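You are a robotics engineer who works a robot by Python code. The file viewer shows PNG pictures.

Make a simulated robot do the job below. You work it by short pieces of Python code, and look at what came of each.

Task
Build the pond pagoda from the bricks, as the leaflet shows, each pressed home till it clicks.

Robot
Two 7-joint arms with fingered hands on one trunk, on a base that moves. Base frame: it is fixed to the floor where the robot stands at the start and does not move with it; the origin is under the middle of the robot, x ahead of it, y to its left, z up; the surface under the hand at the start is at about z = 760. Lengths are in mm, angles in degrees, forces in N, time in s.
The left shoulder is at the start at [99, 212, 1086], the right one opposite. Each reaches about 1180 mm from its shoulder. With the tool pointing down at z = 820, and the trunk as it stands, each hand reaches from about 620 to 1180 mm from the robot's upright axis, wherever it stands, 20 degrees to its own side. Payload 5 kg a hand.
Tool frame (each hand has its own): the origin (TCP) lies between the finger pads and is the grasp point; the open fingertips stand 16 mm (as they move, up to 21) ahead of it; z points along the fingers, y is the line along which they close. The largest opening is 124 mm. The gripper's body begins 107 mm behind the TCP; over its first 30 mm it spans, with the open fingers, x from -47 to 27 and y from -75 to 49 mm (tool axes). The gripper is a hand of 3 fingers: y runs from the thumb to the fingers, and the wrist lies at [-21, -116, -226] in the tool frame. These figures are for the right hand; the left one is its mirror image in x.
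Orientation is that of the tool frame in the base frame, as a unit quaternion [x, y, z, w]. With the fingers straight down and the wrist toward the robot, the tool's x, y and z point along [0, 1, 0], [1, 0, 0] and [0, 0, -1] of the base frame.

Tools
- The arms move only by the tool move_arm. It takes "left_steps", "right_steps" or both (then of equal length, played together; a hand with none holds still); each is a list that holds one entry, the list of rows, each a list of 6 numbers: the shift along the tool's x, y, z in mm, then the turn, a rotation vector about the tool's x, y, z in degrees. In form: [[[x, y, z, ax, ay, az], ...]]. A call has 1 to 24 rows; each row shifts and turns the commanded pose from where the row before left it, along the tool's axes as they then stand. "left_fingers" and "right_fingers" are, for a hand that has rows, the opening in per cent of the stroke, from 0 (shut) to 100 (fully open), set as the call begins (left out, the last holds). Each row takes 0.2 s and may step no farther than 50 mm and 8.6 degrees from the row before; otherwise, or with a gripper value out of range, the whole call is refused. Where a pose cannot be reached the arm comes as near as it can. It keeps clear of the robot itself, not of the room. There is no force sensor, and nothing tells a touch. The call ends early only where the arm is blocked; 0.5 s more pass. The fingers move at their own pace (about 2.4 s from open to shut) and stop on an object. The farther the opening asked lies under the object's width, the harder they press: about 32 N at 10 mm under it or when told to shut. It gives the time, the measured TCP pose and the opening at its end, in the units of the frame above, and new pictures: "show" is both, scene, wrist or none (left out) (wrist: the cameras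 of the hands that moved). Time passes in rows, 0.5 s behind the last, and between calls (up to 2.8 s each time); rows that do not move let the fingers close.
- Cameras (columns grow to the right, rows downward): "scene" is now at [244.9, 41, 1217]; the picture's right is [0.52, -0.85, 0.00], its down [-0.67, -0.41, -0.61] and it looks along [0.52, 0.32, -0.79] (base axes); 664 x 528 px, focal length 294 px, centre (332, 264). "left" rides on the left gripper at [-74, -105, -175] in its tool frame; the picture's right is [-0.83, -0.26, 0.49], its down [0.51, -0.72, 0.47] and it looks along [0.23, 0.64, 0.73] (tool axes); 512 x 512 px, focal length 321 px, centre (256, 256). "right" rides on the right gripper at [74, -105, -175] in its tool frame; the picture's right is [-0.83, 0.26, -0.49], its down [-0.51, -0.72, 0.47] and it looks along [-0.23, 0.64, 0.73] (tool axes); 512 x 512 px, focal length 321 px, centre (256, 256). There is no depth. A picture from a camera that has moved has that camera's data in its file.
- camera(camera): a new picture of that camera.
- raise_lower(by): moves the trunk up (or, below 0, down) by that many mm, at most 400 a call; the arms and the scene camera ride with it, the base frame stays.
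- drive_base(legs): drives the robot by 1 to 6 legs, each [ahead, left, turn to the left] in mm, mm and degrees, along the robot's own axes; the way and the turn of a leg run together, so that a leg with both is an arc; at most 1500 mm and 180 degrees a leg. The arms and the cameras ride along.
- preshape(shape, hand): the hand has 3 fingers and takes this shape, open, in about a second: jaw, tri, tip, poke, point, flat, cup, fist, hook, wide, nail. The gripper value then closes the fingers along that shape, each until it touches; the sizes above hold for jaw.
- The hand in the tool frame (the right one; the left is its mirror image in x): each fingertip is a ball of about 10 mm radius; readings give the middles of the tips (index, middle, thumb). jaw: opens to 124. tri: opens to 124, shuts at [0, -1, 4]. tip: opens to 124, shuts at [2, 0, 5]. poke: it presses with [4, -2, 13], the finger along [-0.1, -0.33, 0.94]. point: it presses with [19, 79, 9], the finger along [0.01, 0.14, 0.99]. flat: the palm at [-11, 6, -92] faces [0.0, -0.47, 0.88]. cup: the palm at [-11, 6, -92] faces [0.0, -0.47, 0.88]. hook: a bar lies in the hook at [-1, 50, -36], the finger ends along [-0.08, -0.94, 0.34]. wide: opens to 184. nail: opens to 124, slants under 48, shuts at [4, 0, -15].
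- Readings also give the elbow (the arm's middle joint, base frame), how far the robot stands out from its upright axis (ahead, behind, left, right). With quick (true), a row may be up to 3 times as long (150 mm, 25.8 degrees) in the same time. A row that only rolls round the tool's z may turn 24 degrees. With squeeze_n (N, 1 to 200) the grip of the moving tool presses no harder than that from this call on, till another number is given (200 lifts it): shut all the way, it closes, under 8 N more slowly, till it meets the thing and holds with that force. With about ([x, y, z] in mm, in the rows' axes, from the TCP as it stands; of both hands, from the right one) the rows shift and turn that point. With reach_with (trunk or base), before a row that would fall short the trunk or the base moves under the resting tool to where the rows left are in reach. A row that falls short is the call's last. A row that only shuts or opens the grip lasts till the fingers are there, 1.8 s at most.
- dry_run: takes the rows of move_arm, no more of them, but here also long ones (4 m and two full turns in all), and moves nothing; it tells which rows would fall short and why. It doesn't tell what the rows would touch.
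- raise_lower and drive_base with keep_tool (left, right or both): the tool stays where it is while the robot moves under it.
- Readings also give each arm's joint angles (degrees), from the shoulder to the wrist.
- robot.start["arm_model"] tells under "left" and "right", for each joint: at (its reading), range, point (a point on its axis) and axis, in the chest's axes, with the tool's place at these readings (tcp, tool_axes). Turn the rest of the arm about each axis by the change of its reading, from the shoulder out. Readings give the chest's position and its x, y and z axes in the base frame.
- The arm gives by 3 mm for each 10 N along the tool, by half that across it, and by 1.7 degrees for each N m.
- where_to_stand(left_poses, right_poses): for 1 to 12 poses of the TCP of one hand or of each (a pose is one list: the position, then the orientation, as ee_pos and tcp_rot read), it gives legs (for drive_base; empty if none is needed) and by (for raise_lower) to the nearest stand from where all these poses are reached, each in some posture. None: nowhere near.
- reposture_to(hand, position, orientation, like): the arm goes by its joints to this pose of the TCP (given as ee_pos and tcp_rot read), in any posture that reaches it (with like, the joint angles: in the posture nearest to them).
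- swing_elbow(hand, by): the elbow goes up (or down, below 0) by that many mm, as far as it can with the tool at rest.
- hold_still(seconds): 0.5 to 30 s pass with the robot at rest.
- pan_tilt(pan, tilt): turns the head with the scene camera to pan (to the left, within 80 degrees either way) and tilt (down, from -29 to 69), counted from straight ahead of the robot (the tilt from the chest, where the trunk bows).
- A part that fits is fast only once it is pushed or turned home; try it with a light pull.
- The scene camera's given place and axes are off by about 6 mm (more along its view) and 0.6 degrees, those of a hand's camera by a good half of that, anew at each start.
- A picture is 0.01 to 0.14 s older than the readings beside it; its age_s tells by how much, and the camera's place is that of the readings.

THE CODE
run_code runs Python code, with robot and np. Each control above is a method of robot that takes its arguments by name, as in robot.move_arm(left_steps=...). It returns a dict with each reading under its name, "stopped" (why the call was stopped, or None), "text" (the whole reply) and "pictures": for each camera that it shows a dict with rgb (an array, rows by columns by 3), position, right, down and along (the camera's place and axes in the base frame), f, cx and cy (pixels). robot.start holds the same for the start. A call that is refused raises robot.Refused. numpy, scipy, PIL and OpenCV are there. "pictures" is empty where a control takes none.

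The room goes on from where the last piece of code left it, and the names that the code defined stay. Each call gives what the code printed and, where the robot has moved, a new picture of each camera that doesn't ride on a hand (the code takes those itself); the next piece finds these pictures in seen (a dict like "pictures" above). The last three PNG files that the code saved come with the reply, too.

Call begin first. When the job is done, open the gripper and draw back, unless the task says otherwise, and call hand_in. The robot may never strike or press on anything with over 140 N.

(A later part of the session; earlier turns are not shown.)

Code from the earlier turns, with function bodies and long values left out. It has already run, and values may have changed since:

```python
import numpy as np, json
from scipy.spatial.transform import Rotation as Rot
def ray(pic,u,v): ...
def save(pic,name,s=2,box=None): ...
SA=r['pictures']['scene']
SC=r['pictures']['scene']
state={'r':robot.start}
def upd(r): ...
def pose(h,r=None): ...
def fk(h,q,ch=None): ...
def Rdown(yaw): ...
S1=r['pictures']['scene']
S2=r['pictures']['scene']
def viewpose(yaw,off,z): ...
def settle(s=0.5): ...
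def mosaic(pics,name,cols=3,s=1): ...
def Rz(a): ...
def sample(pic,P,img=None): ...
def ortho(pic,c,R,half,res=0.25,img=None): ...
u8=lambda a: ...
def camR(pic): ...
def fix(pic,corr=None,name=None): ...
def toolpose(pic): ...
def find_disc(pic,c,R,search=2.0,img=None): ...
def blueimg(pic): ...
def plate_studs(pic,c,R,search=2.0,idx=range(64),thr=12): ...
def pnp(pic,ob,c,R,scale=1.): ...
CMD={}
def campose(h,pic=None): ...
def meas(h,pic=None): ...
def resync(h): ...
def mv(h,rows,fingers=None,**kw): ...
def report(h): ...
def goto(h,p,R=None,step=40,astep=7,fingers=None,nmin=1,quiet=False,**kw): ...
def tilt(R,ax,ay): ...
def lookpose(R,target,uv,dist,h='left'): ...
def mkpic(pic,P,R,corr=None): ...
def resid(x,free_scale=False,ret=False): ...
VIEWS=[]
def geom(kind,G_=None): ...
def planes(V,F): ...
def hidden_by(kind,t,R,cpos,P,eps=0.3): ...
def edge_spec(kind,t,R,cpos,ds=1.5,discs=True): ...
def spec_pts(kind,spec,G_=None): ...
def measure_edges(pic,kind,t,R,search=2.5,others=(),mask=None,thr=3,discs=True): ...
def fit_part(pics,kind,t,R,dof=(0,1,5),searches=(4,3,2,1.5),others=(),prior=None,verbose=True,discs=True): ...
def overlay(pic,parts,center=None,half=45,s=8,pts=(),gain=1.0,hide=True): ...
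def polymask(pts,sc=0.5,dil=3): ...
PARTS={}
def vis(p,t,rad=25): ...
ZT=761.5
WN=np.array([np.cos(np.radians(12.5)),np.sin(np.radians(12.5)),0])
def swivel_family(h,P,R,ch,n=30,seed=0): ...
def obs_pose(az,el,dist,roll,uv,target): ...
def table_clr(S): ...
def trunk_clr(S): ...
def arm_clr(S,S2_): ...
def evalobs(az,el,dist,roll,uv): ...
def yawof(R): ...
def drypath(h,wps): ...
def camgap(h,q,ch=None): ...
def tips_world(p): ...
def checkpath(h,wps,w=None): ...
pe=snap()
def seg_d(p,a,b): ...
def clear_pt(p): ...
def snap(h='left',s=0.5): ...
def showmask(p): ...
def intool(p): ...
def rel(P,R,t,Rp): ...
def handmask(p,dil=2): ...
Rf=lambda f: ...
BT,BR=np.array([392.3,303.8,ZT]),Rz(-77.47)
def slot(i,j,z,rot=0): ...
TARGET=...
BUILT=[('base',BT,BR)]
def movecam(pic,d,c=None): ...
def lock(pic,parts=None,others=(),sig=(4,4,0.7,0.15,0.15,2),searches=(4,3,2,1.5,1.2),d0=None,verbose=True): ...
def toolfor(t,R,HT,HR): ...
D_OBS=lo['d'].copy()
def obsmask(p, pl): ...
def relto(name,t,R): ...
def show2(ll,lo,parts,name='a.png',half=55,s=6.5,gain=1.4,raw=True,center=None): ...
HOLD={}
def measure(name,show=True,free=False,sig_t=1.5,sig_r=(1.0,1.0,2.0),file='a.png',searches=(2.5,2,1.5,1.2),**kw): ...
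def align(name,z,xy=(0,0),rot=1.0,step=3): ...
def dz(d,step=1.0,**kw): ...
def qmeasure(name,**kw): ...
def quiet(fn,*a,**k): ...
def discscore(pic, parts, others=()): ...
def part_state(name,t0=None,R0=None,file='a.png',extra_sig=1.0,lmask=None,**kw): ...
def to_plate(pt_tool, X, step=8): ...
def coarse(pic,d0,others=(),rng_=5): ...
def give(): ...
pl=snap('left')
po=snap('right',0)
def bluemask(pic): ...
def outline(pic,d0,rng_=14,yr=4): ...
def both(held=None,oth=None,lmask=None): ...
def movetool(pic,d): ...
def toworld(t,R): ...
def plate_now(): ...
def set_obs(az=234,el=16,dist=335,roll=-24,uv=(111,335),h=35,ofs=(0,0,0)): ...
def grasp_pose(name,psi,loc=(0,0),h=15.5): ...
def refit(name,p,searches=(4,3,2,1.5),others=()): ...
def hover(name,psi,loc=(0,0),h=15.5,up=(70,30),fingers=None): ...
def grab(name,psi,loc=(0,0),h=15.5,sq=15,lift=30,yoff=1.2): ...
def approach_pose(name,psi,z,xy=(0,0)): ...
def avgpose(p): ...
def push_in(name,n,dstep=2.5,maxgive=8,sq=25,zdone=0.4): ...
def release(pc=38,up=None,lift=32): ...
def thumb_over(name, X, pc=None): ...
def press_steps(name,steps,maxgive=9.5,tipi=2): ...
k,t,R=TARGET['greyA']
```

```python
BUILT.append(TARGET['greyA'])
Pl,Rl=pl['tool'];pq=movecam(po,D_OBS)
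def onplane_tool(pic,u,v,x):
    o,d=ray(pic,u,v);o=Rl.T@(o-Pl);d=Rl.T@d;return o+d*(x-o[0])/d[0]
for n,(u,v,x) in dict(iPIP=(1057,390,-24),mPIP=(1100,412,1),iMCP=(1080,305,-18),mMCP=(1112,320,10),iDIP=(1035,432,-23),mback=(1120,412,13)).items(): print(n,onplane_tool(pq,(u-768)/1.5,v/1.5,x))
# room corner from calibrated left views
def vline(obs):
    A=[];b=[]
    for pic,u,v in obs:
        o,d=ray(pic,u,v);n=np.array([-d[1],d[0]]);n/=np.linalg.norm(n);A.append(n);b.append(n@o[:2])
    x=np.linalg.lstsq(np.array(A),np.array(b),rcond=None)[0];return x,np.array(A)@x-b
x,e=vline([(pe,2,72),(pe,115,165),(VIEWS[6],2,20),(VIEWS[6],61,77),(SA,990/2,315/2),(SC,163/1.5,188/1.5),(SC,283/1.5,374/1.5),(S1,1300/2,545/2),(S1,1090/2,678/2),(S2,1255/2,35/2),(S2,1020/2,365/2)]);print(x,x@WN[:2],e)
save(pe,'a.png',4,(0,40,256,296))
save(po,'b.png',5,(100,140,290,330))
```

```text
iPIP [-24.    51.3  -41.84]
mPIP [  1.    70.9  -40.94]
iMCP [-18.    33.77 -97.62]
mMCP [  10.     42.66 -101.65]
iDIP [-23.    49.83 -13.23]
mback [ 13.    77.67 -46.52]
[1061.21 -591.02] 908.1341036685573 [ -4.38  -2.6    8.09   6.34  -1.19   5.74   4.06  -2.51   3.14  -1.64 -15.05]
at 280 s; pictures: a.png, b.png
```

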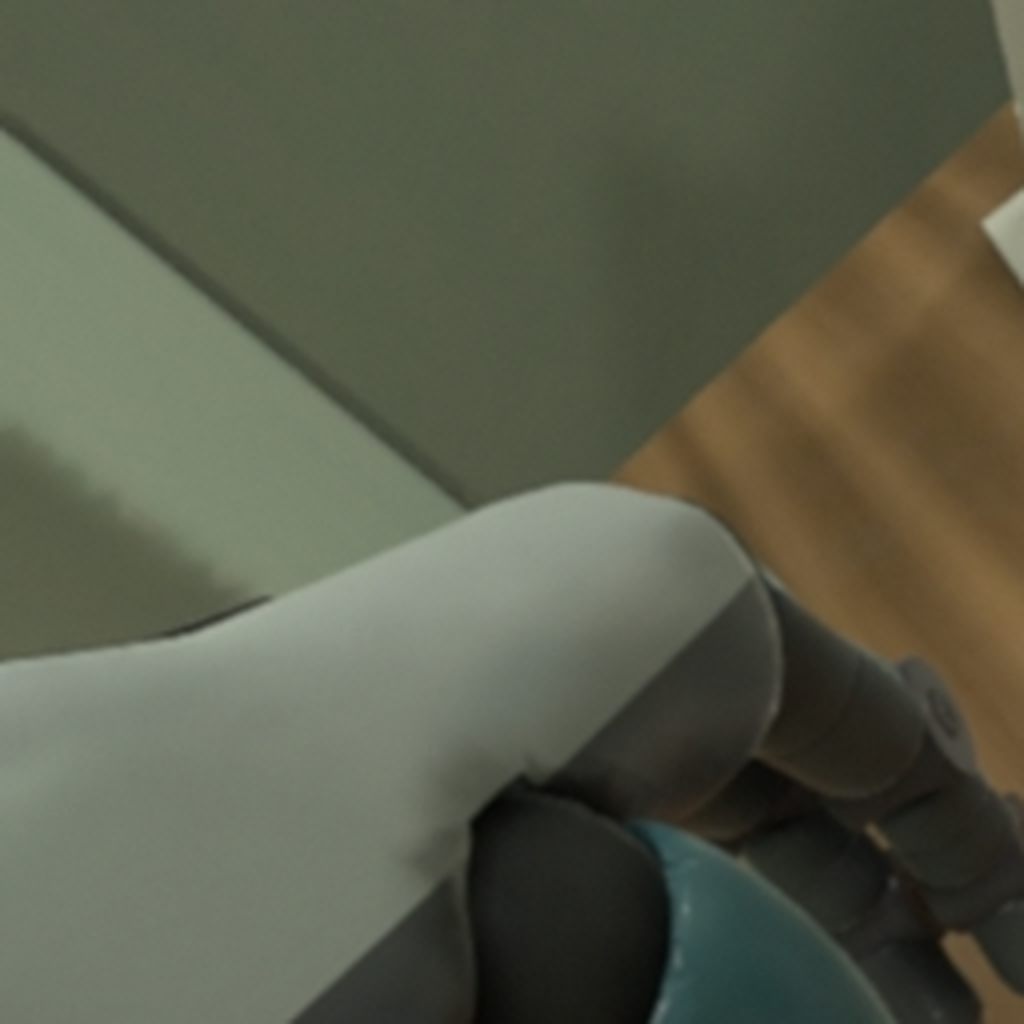

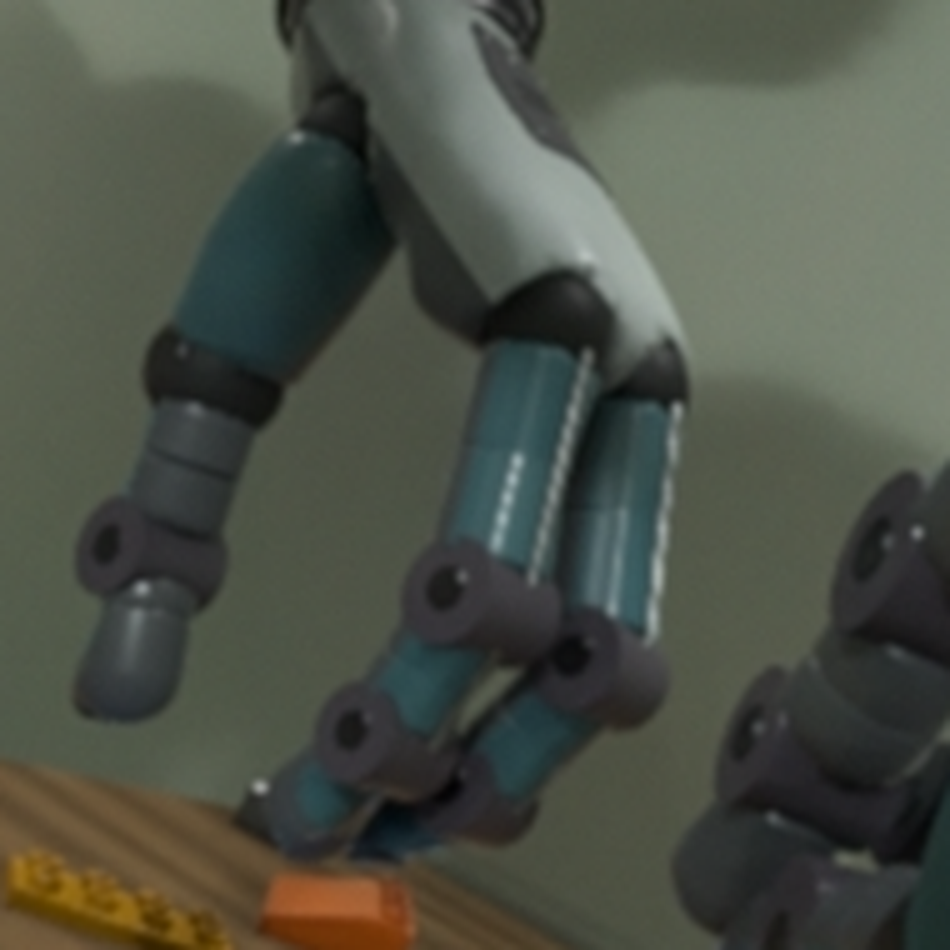

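```python
WD=915.
def spheres(h,q,ch=None,w=None):
    P,R,pts,axs=fk(h,q,ch);S=[];w=state.get('w',max(state['r'][h+'_width'],20)) if w is None else w
    for t in np.linspace(0.2,1,6): S.append((pts[1]+(pts[3]-pts[1])*t,60))
    for t in np.linspace(0,1,11): S.append((pts[3]+(pts[5]-pts[3])*t,88 if 0.45<t<0.75 else 60))
    sx=-1 if h=='right' else 1;y=min(80,56+0.32*w)
    for l,rad in [((21,-83,-182),42),((-74,-105,-175),28),((10,-35,-135),40),((8,15,-110),36),((18,42,-100),18),((0,-50,-80),26),((14,y,-41),16),((-12,y-17,-42),16),((14,w/2+28,-13),14),((0,-w/2-18,-20),15)]:
        S.append((P+R@(np.array(l)*[sx,1,1]),rad))
    return S
def lean(R,deg):  # lean the hand toward tool -x about the closing axis
    return R@Rot.from_rotvec([0,np.radians(deg),0]).as_matrix()
Rg=lean(Rdown(-56),10);print(Rg@[0,0,-100]@WN)
k,t,R=PARTS['grey2'];gp=np.r_[t[:2],ZT+14.3+5.2]
state['w']=47
wps=[([600,400,860],Rdown(-65)),(gp+[-30,-5,70],Rg),(gp+[0,0,30],Rg),(gp,Rg)];checkpath('left',wps)
```

```text
-16.15653151493758
[600. 400. 860.] ok True q [  89.   53. -113.   97.  101.  -27.  -33.] clr [ 53. 187.  79.] elbow [ 292.  779. 1306.] camgap (0, 999)
[757. 393. 851.] ok True q [  90.   40. -114.   78.   93.  -22.  -22.] clr [160.  42.  90.] elbow [ 364.  699. 1299.] camgap (0, 999)
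[787. 398. 811.] ok True q [  84.   36. -109.   68.  101.  -23.  -35.] clr [190.  12.  50.] elbow [ 372.  672. 1256.] camgap (0, 999)
[787. 398. 781.] ok True q [  81.   35. -107.   65.  103.  -22.  -39.] clr [208.  12.  20.] elbow [ 372.  662. 1234.] camgap (0, 999)
at 280 s; pictures: none, as the robot has not moved
```

```python
del state['w']
Rg=lean(Rdown(-56),11)
goto('left',*wps[0],step=30,fingers=37);goto('left',gp+[-20,10,70],Rg,step=20,astep=5)
p=snap();refit('grey2',p);save(p,'b.png',1.6)
k,t,R=PARTS['grey2'];gp=np.r_[t[:2],ZT+14.3+5.2]-WN*1.0
goto('left',gp+[0,0,30],Rg,step=8)
p2=snap();refit('grey2',p2)
mosaic([overlay(q,[PARTS['grey2']],half=75,s=4.5,gain=1.5,pts=tips_world(q)) for q in (p,p2)],'a.png',2)
r=upd(robot.pan_tilt(pan=10,tilt=45));save(r['pictures']['scene'],'c.png',6,(250,190,370,310))
```

```text
left cmd [600. 400. 860.] meas-cmd [-0.2 -0.9 -1.3] aerr [-0.1  0.3 -0.2] w 41.6 q [  88   53 -111   97  101  -28  -33] clr [152. 186.  95.]
left cmd [767.5 407.8 851. ] meas-cmd [ 2.5 -3.7  0.2] aerr [ 0.1  0.  -0.4] w 41.6 q [  89   40 -112   77   94  -23  -26] clr [203.  30.  91.]
b22 t [787.54 400.82 761.5 ] ypr [-42.04   0.     0.  ] n 155 mad 0.13
   moved [0.08 3.01] 2.03
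left cmd [786.6 400.6 811. ] meas-cmd [-0.4 -0.7  0.2] aerr [ 0.2 -0.1 -0.4] w 41.6 q [  84   36 -109   69   98  -22  -33] clr [207.  14.  50.]
b22 t [787.63 401.44 761.5 ] ypr [-42.16   0.     0.  ] n 128 mad 0.11
   moved [0.09 0.63] -0.12
at 288 s; pictures: scene, b.png, a.png, c.png
```

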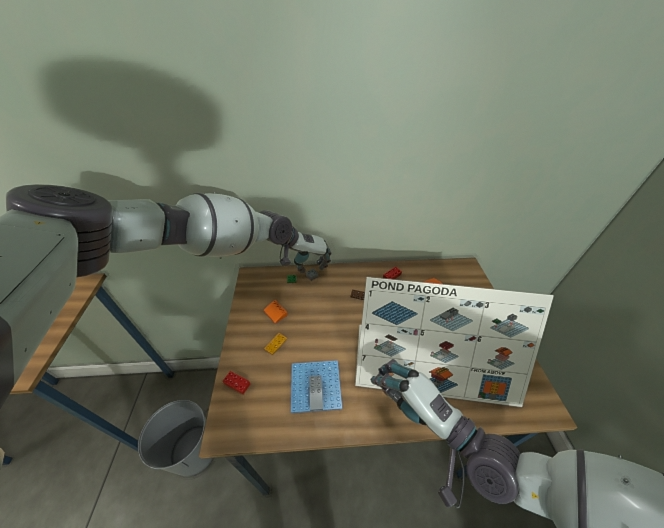

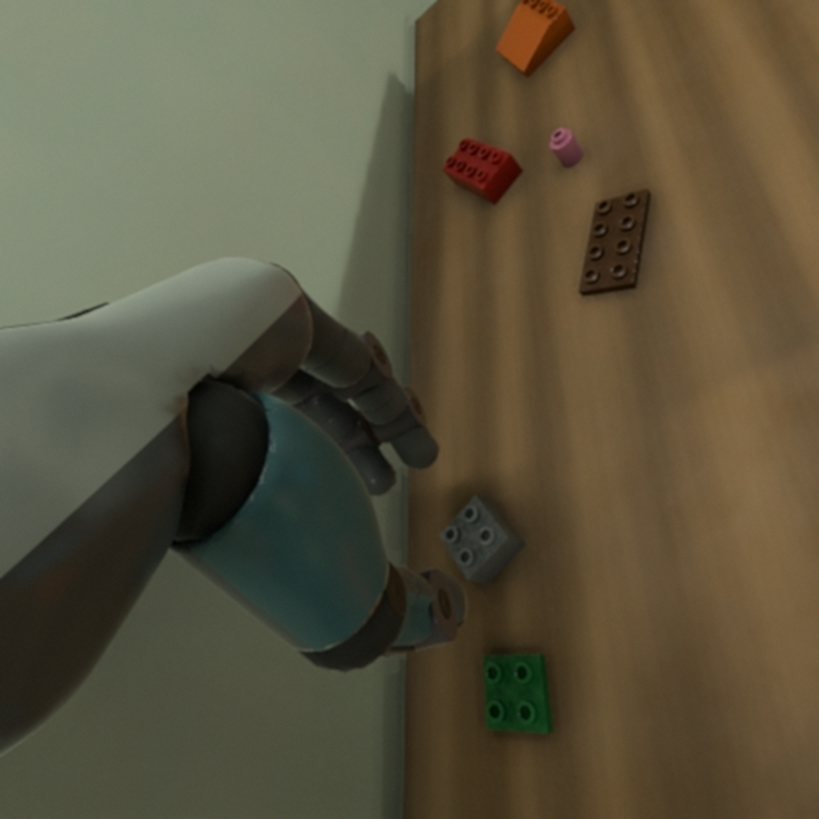

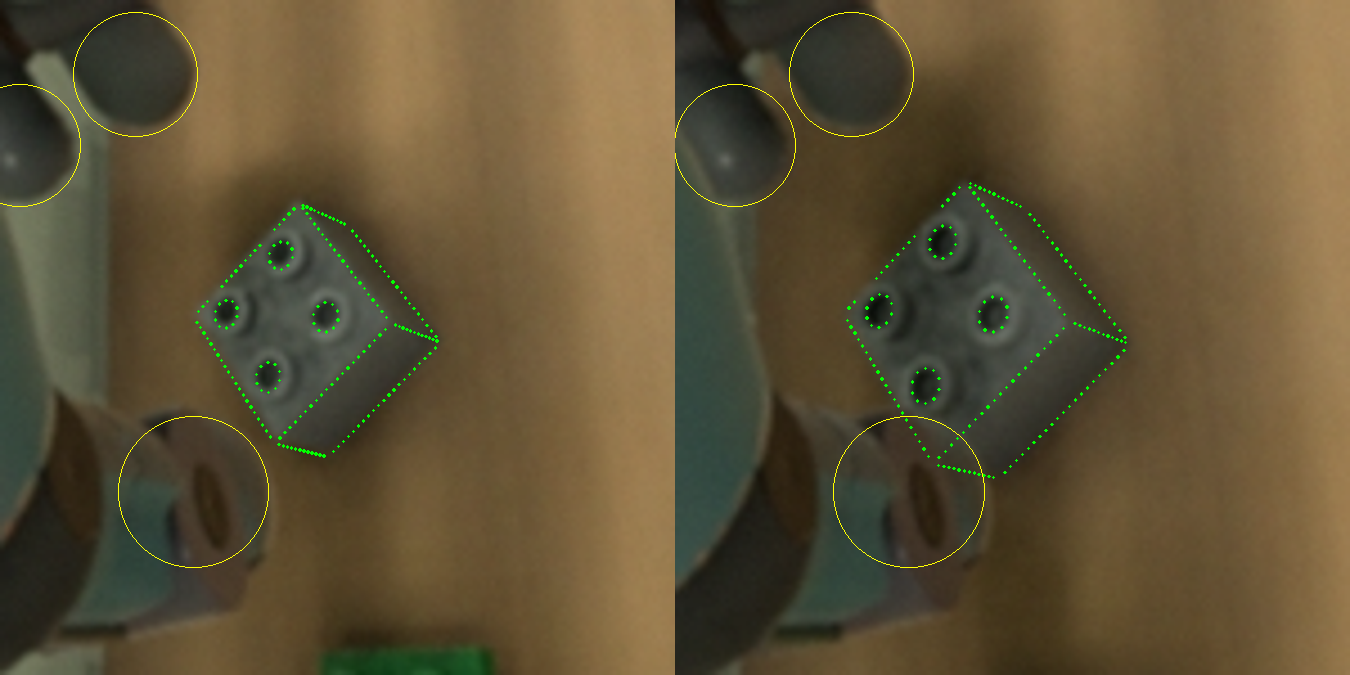

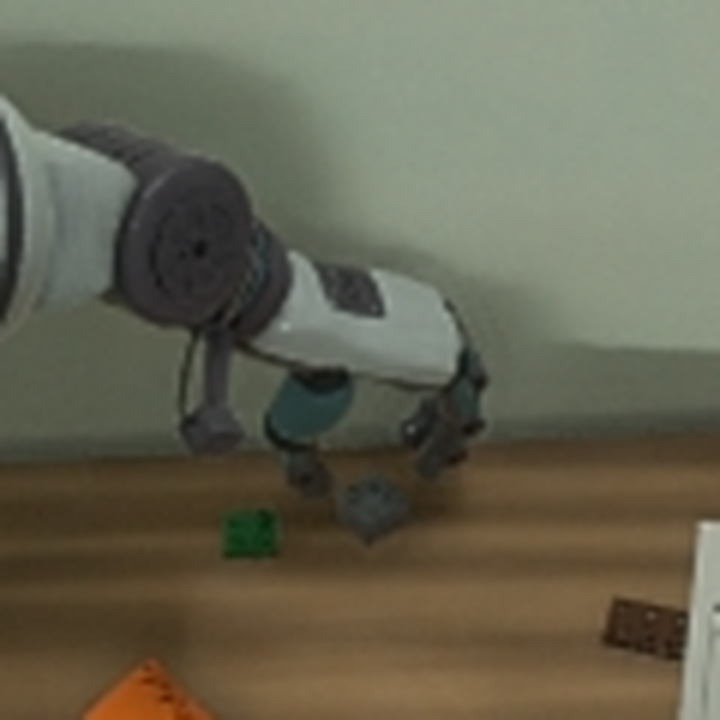

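```python
mv('left',[[0]*6],fingers=40);settle();print(state['r']['left_width'],state['r']['left_fingertips'])
k,t,R=PARTS['grey2'];gp=np.r_[t[:2],ZT+14.3+5.2]-WN*0.5+Rg@[0,1,0]
Rg=lean(Rdown(-55),11)
goto('left',gp+[0,0,22],Rg,step=8);goto('left',gp,Rg,step=5)
p1=snap()
mv('left',[[0]*6]*3,fingers=0,squeeze_n=7);settle(1.0)
mv('left',[[0]*6],fingers=0,squeeze_n=15);p2=snap();print(state['r']['left_width'],p2['tips'])
P,R_=p2['tool'];t0=P+R_@[0,-1,0];t0[2]=ZT
PARTS['grey2']=(k,t0,Rz(-55));refit('grey2',p2,searches=(5,4,3,2,1.5))
mosaic([overlay(q,[PARTS['grey2']],half=65,s=5.5,gain=1.6,pts=tips_world(q)) for q in (p1,p2)],'a.png',2)
```

```text
46.1 [[-11.7, 34.2, 5.3], [11.7, 33.9, 4.7], [0.0, -34.8, 3.8]]
left cmd [787.7 400.5 803. ] meas-cmd [ 0.5 -2.2  0.1] aerr [ 0.2 -0.  -0.4] w 46.1 q [  84   36 -109   68   98  -22  -31] clr [205.  12.  43.]
left cmd [787.7 400.5 781. ] meas-cmd [ 1.  -1.5  1.6] aerr [ 0.2 -0.  -0.4] w 46.1 q [  82   35 -109   66  100  -20  -34] clr [211.  12.  20.]
24.5 [[-11.8  20.5   5.3]
 [ 13.6  20.8   4.5]
 [  0.5 -25.6   3.1]]
b22 t [789.48 403.42 761.5 ] ypr [-56.91   0.     0.  ] n 77 mad 0.14
   moved [1.82 2.76] -1.91
at 295 s; pictures: scene, a.png
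```

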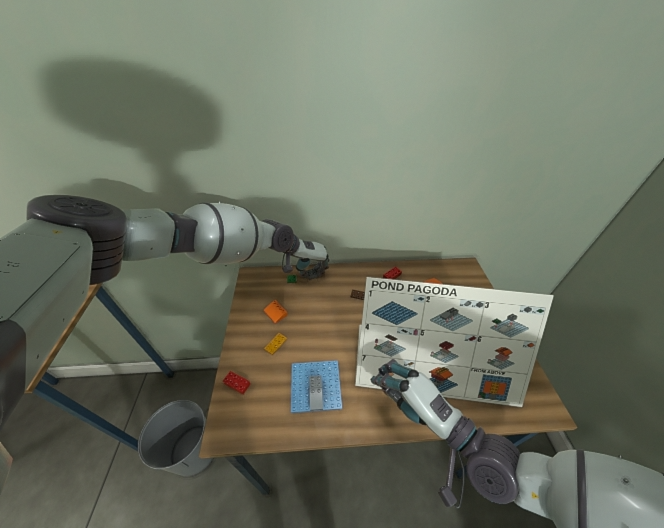

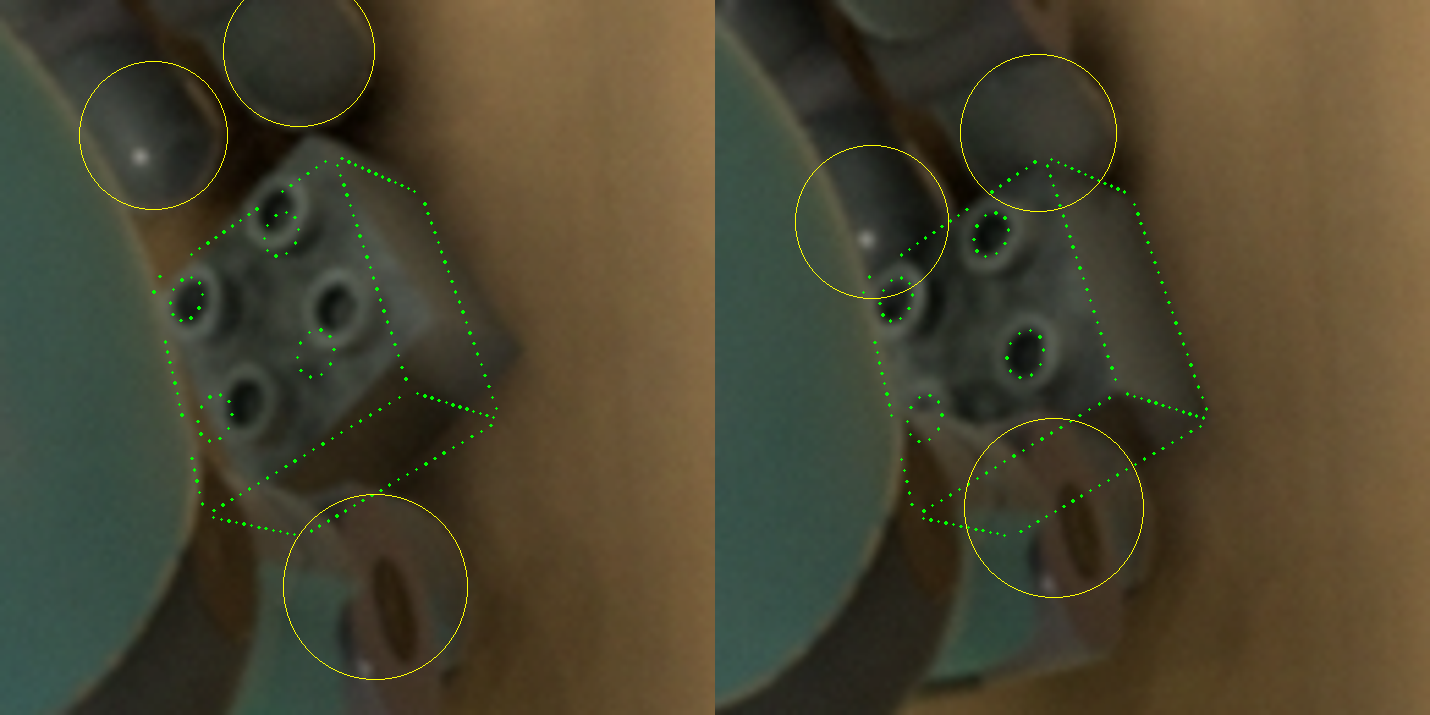

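```python
k,t,R=PARTS['grey2'];HT,HR=rel(*p2['tool'],t,R);HOLD.update(t=HT,R=HR,kind=k);print(HT)
goto('left',CMD['left'][0]+[-6,-1,30],step=8)
P,Rt=approach_pose('greyB',-77.5,10);print(P,yawof(Rt)-90)
wps=[([680,390,850],CMD['left'][1]),(P+[20,20,35],Rt),(P,Rt)];checkpath('left',wps)
for w in wps: goto('left',*w,step=25,astep=5)
qmeasure('greyB');
```

```text
[-0.86 -2.21 20.39]
left cmd [781.7 399.5 811. ] meas-cmd [ 0.3 -0.9  1.1] aerr [ 0.2 -0.  -0.4] w 24.5 q [  85   37 -111   71   96  -21  -28] clr [203.  20.  50.]
[400.99 307.54 817.28] -75.11854348760387
[680. 390. 850.] ok True q [  91.   46. -116.   93.   64.  -22.    6.] clr [168.  32.  55.] elbow [ 331.  742. 1306.] camgap (0, 999)
[421. 328. 852.] ok True q [  83.   58. -115.  125.   39.  -29.   12.] clr [ 54. 157.  90.] elbow [ 248.  809. 1279.] camgap (0, 999)
[401. 308. 817.] ok True q [  76.   56. -112.  124.   30.  -31.   17.] clr [ 43. 386.  57.] elbow [ 250.  796. 1243.] camgap (0, 999)
left cmd [680. 390. 850.] meas-cmd [ 2. -1.  0.] aerr [ 0.1 -0.3 -0.3] w 24.5 q [  91   46 -116   93   64  -22    6] clr [167. 121.  90.]
left cmd [421.  327.5 852.3] meas-cmd [ 1.3 -0.4  0. ] aerr [ 0.3 -0.  -0.3] w 24.5 q [  83   58 -115  125   39  -30   11] clr [ 58. 383.  91.]
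left cmd [401.  307.5 817.3] meas-cmd [ 2.8  0.4 -1.2] aerr [ 0.2  0.2 -0.3] w 24.5 q [  76   56 -113  124   31  -31   16] clr [ 43. 399.  56.]
  pred [-0.95  0.38  9.63] [-0.03  0.22 -0.27]  FIT [-1.25  0.25  9.74] [-0.53  0.54 -0.09] w 24.5 tipz [5.3 4.5 3.1] | plate [-11.87  -2.18  -0.83]
at 302 s; pictures: scene, a.png
```

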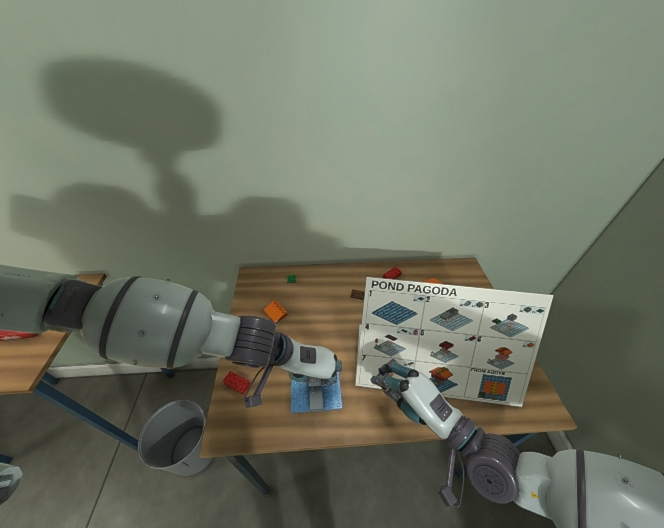

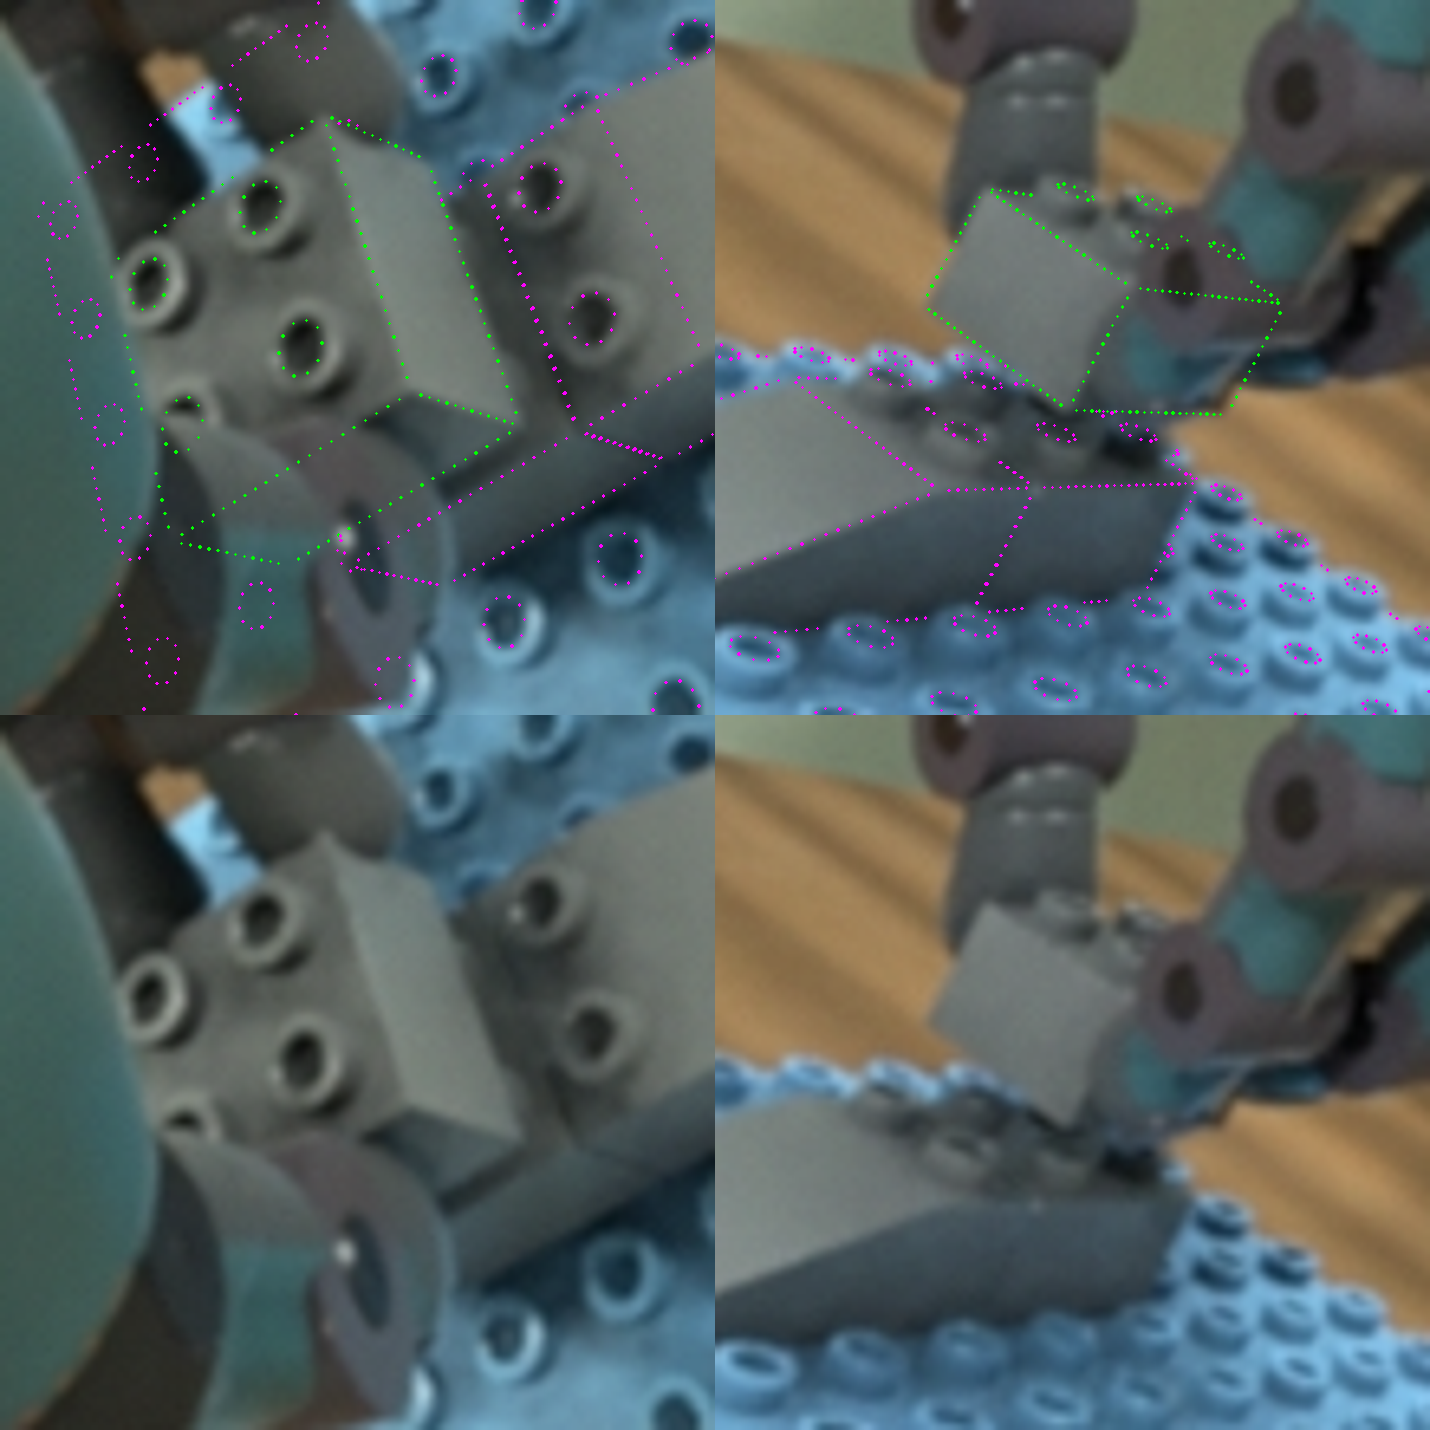

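```python
def fine(name,xy=(0,0),zs=(5.5,4.5),tol=0.45):
    for z in zs:
        align(name,z,xy=xy,rot=0.6);t1,R1=qmeasure(name,show=False)
    for k in range(3):
        e=relto(name,t1,R1)[0][:2]-xy
        if np.abs(e).max()<tol: break
        align(name,zs[-1],xy=np.array(xy)+0.3*e,rot=0.3);t1,R1=qmeasure(name,show=False)
    return np.abs(relto(name,t1,R1)[0][:2]-xy).max()<0.7
if fine('greyB'): push_in('greyB',6,maxgive=7.5)
```

```text
left cmd [400.9 306.3 813. ] meas-cmd [0.7 0.1 0.3] aerr [ 0.1 -0.3 -0.3] w 24.5 q [  75   56 -112  124   29  -31   17] clr [ 42. 402.  52.]
  pred [ 0.57 -0.06  5.56] [ 0.06  0.05 -0.13]  FIT [ 0.55 -0.1   5.14] [-0.31  0.39  0.1 ] w 24.5 tipz [5.3 4.5 3.1] | plate [-11.92  -2.19  -0.8 ]
left cmd [400.8 307.  812.4] meas-cmd [2.3 0.  0.3] aerr [ 0.2 -0.1 -0.3] w 24.5 q [  75   56 -112  124   29  -31   17] clr [ 43. 403.  52.]
  pred [-0.57 -0.06  4.99] [-0.25  0.34  0.12]  FIT [-0.73 -0.15  5.04] [-0.59  0.69  0.2 ] w 24.5 tipz [5.3 4.5 3.1] | plate [-12.02  -2.31  -0.81]
left cmd [400.9 306.5 811.9] meas-cmd [ 0.5 -0.3  0.1] aerr [ 0.4  0.2 -0.2] w 24.5 q [  75   56 -112  124   29  -30   17] clr [ 42. 402.  52.]
  pred [-0.68 -0.17  4.09] [-0.51  0.62  0.21]  FIT [-0.79 -0.38  4.  ] [-0.73  0.95 -0.17] w 24.4 tipz [4.8 4.9 3.1] | plate [-11.98  -2.22  -0.78]
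left cmd [401.2 306.1 812.4] meas-cmd [ 0.6  0.4 -0.8] aerr [ 0.3  0.1 -0.2] w 24.4 q [  74   56 -111  124   28  -30   17] clr [ 42. 404.  53.]
  pred [ 0.62 -0.02  4.95] [-0.36  0.51 -0.19]  FIT [ 0.33 -0.23  4.97] [-0.88  0.93 -1.14] w 24.4 tipz [4.8 4.9 3.1] | plate [-11.88  -2.16  -0.77]
  pred [-0.02  0.44  2.8 ] [-0.85  1.   -1.14]  FIT [0.11 0.15 2.82] [-1.02  0.8  -0.29] w 23.3 tipz [5.5 5.1 3. ] | plate [-11.35  -2.81  -0.74]
   give 0.1
  pred [0.19 0.03 2.07] [-0.96  0.82 -0.3 ]  FIT [0.19 0.14 2.34] [-1.19  0.9  -0.19] w 23.3 tipz [5.5 5.1 3. ] | plate [-10.59  -1.8   -0.75]
   give 2.3
  pred [ 0.21 -0.08  1.23] [-1.13  0.91 -0.2 ]  FIT [ 0.21 -0.03  1.5 ] [-1.07  0.91 -0.33] w 23.3 tipz [5.  5.1 3. ] | plate [-10.45  -2.03  -0.8 ]
   give 4.1
  pred [ 0.24  0.06 -0.56] [-1.08  0.92 -0.31]  FIT [ 0.24  0.02 -0.37] [-1.12  0.71 -0.45] w 23.3 tipz [5.  5.1 3.3] | plate [-10.48  -2.01  -0.81]
   give 3.9
at 311 s; pictures: scene, a.png
```

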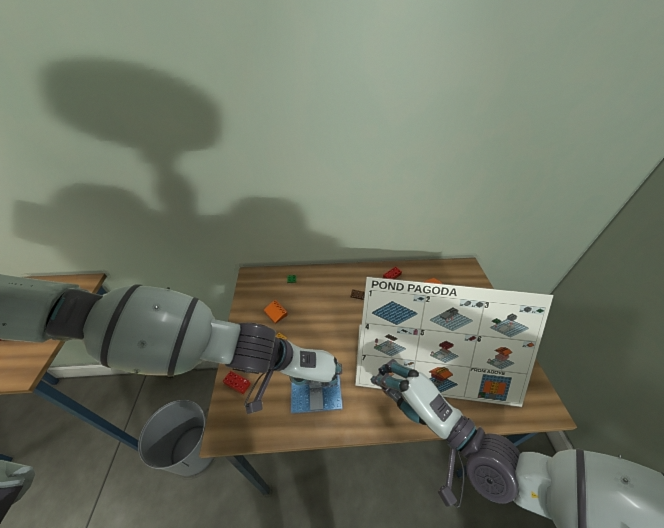

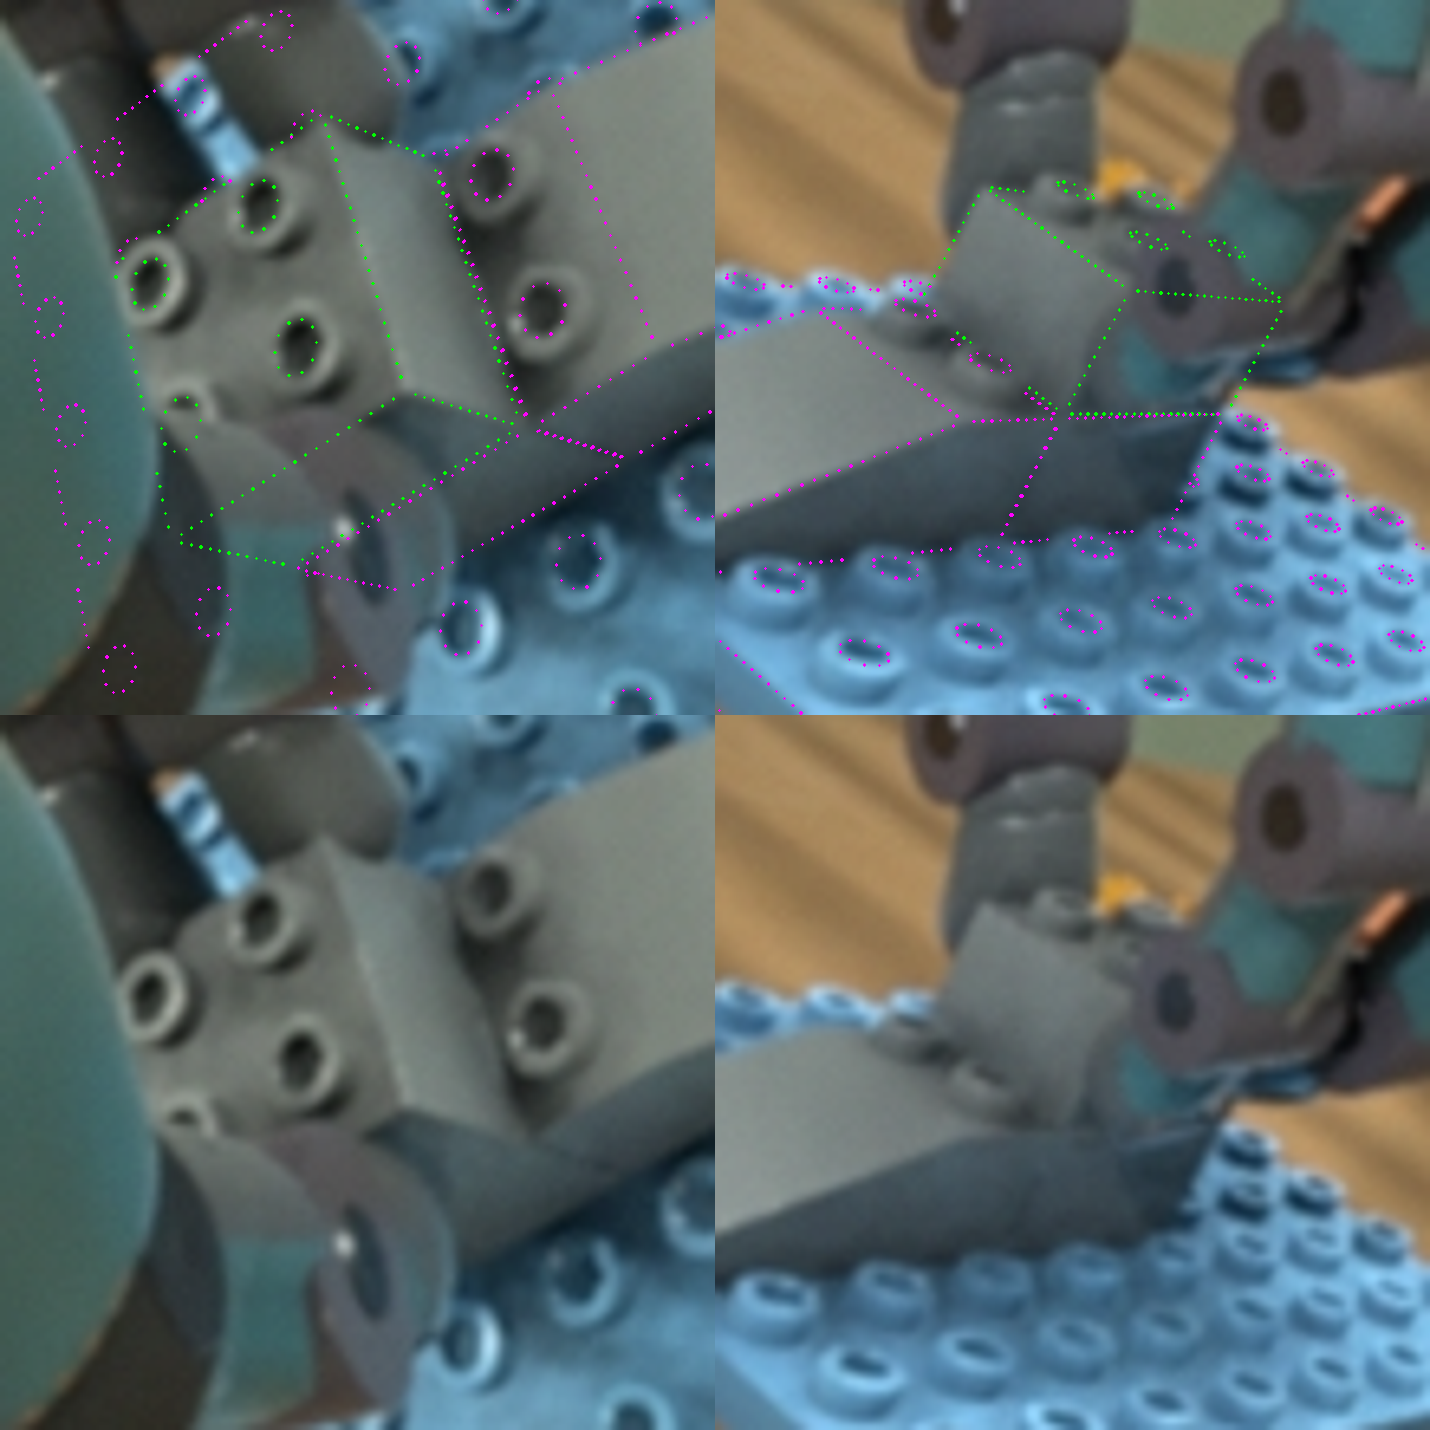

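```python
release(lift=36)
goto('left',CMD['left'][0],Rdown(-77),astep=4)
k,t,R=TARGET['greyB']
thumb_over('greyB',t+[0,0,31.1],pc=26)
press_steps('greyB',[7,3,3],maxgive=8)
dz(25,step=10,quiet=True);goto('left',CMD['left'][0]+[40,55,0],step=20)
part_state('greyB');
```

```text
left cmd [401.2 306.1 842.6] meas-cmd [ 0.4 -0.7 -0. ] aerr [ 0.1 -0.1 -0. ] w 47.1 q [  90   53 -124  122   60  -23    2] clr [ 42. 356.  79.]
greyB rel [-0.11 -0.34  0.09] [-0.66  0.44  0.09] gaps {'+16,-16': 0.1, '+16,+16': -0.2, '-16,-16': 0.4, '-16,+16': 0.0} | dl [-10.72  -5.63  -0.18  -0.69] do [-10.97  -1.79  -0.73]
left cmd [409.  283.2 842.7] meas-cmd [ 1.2 -0.4  0.6] aerr [ 0.2  0.1 -0.1] w 31.0 q [  89   50 -121  120   58  -24    5] clr [ 29. 351.  79.]
greyB rel [ 0.02 -0.21  0.08] [-0.8   0.12  0.31] gaps {'+16,-16': 0.3, '+16,+16': -0.2, '-16,-16': 0.3, '-16,+16': -0.1} | dl [-11.3   -6.07   0.36  -0.67] do [-11.4   -1.62  -0.69]
thumb off [-0.38 -0.6   4.25]
greyB rel [-0.09 -0.12  0.08] [-0.51  0.39  0.44] gaps {'+16,-16': 0.1, '+16,+16': -0.2, '-16,-16': 0.3, '-16,+16': 0.1} | dl [-10.32  -7.05   0.36  -0.81] do [-10.23  -2.73  -0.76]
   down 7.0 give 1.6 tip shift [0. 0. 0.] plate shift [ 1.16 -1.11]
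greyB rel [-0.13 -0.19 -0.17] [-1.7   0.41  0.39] gaps {'+16,-16': 0.2, '+16,+16': -0.8, '-16,-16': 0.4, '-16,+16': -0.5} | dl [-10.32  -6.98  -0.24  -0.69] do [-9.5  -2.61 -0.68]
   down 10.0 give 4.7 tip shift [ 0.4 -0.1 -1.7] plate shift [ 1.9  -0.99]
greyB rel [-0.06 -0.26 -0.34] [-2.29  0.86  0.13] gaps {'+16,-16': 0.1, '+16,+16': -1.2, '-16,-16': 0.5, '-16,+16': -0.7} | dl [-9.76 -6.71 -0.44 -0.71] do [-9.7  -2.81 -0.73]
   down 13.0 give 8.5 tip shift [-0.2  0.1  0.2] plate shift [ 1.7  -1.19]
left cmd [449.  338.2 853.4] meas-cmd [0.8 1.  0.2] aerr [ 0.1  0.  -0.3] w 30.9 q [  92   54 -122  116   80  -23  -18] clr [ 54. 319.  90.]
greyB rel [-0.16  0.05 -0.17] [0.28 0.56 0.22] gaps {'+16,-16': -0.4, '+16,+16': -0.2, '-16,-16': -0.1, '-16,+16': 0.1} | dl [-10.22  -8.9   -0.15  -0.83] do [-10.89  -4.06  -0.91]
at 328 s; pictures: scene, b.png, a.png
```

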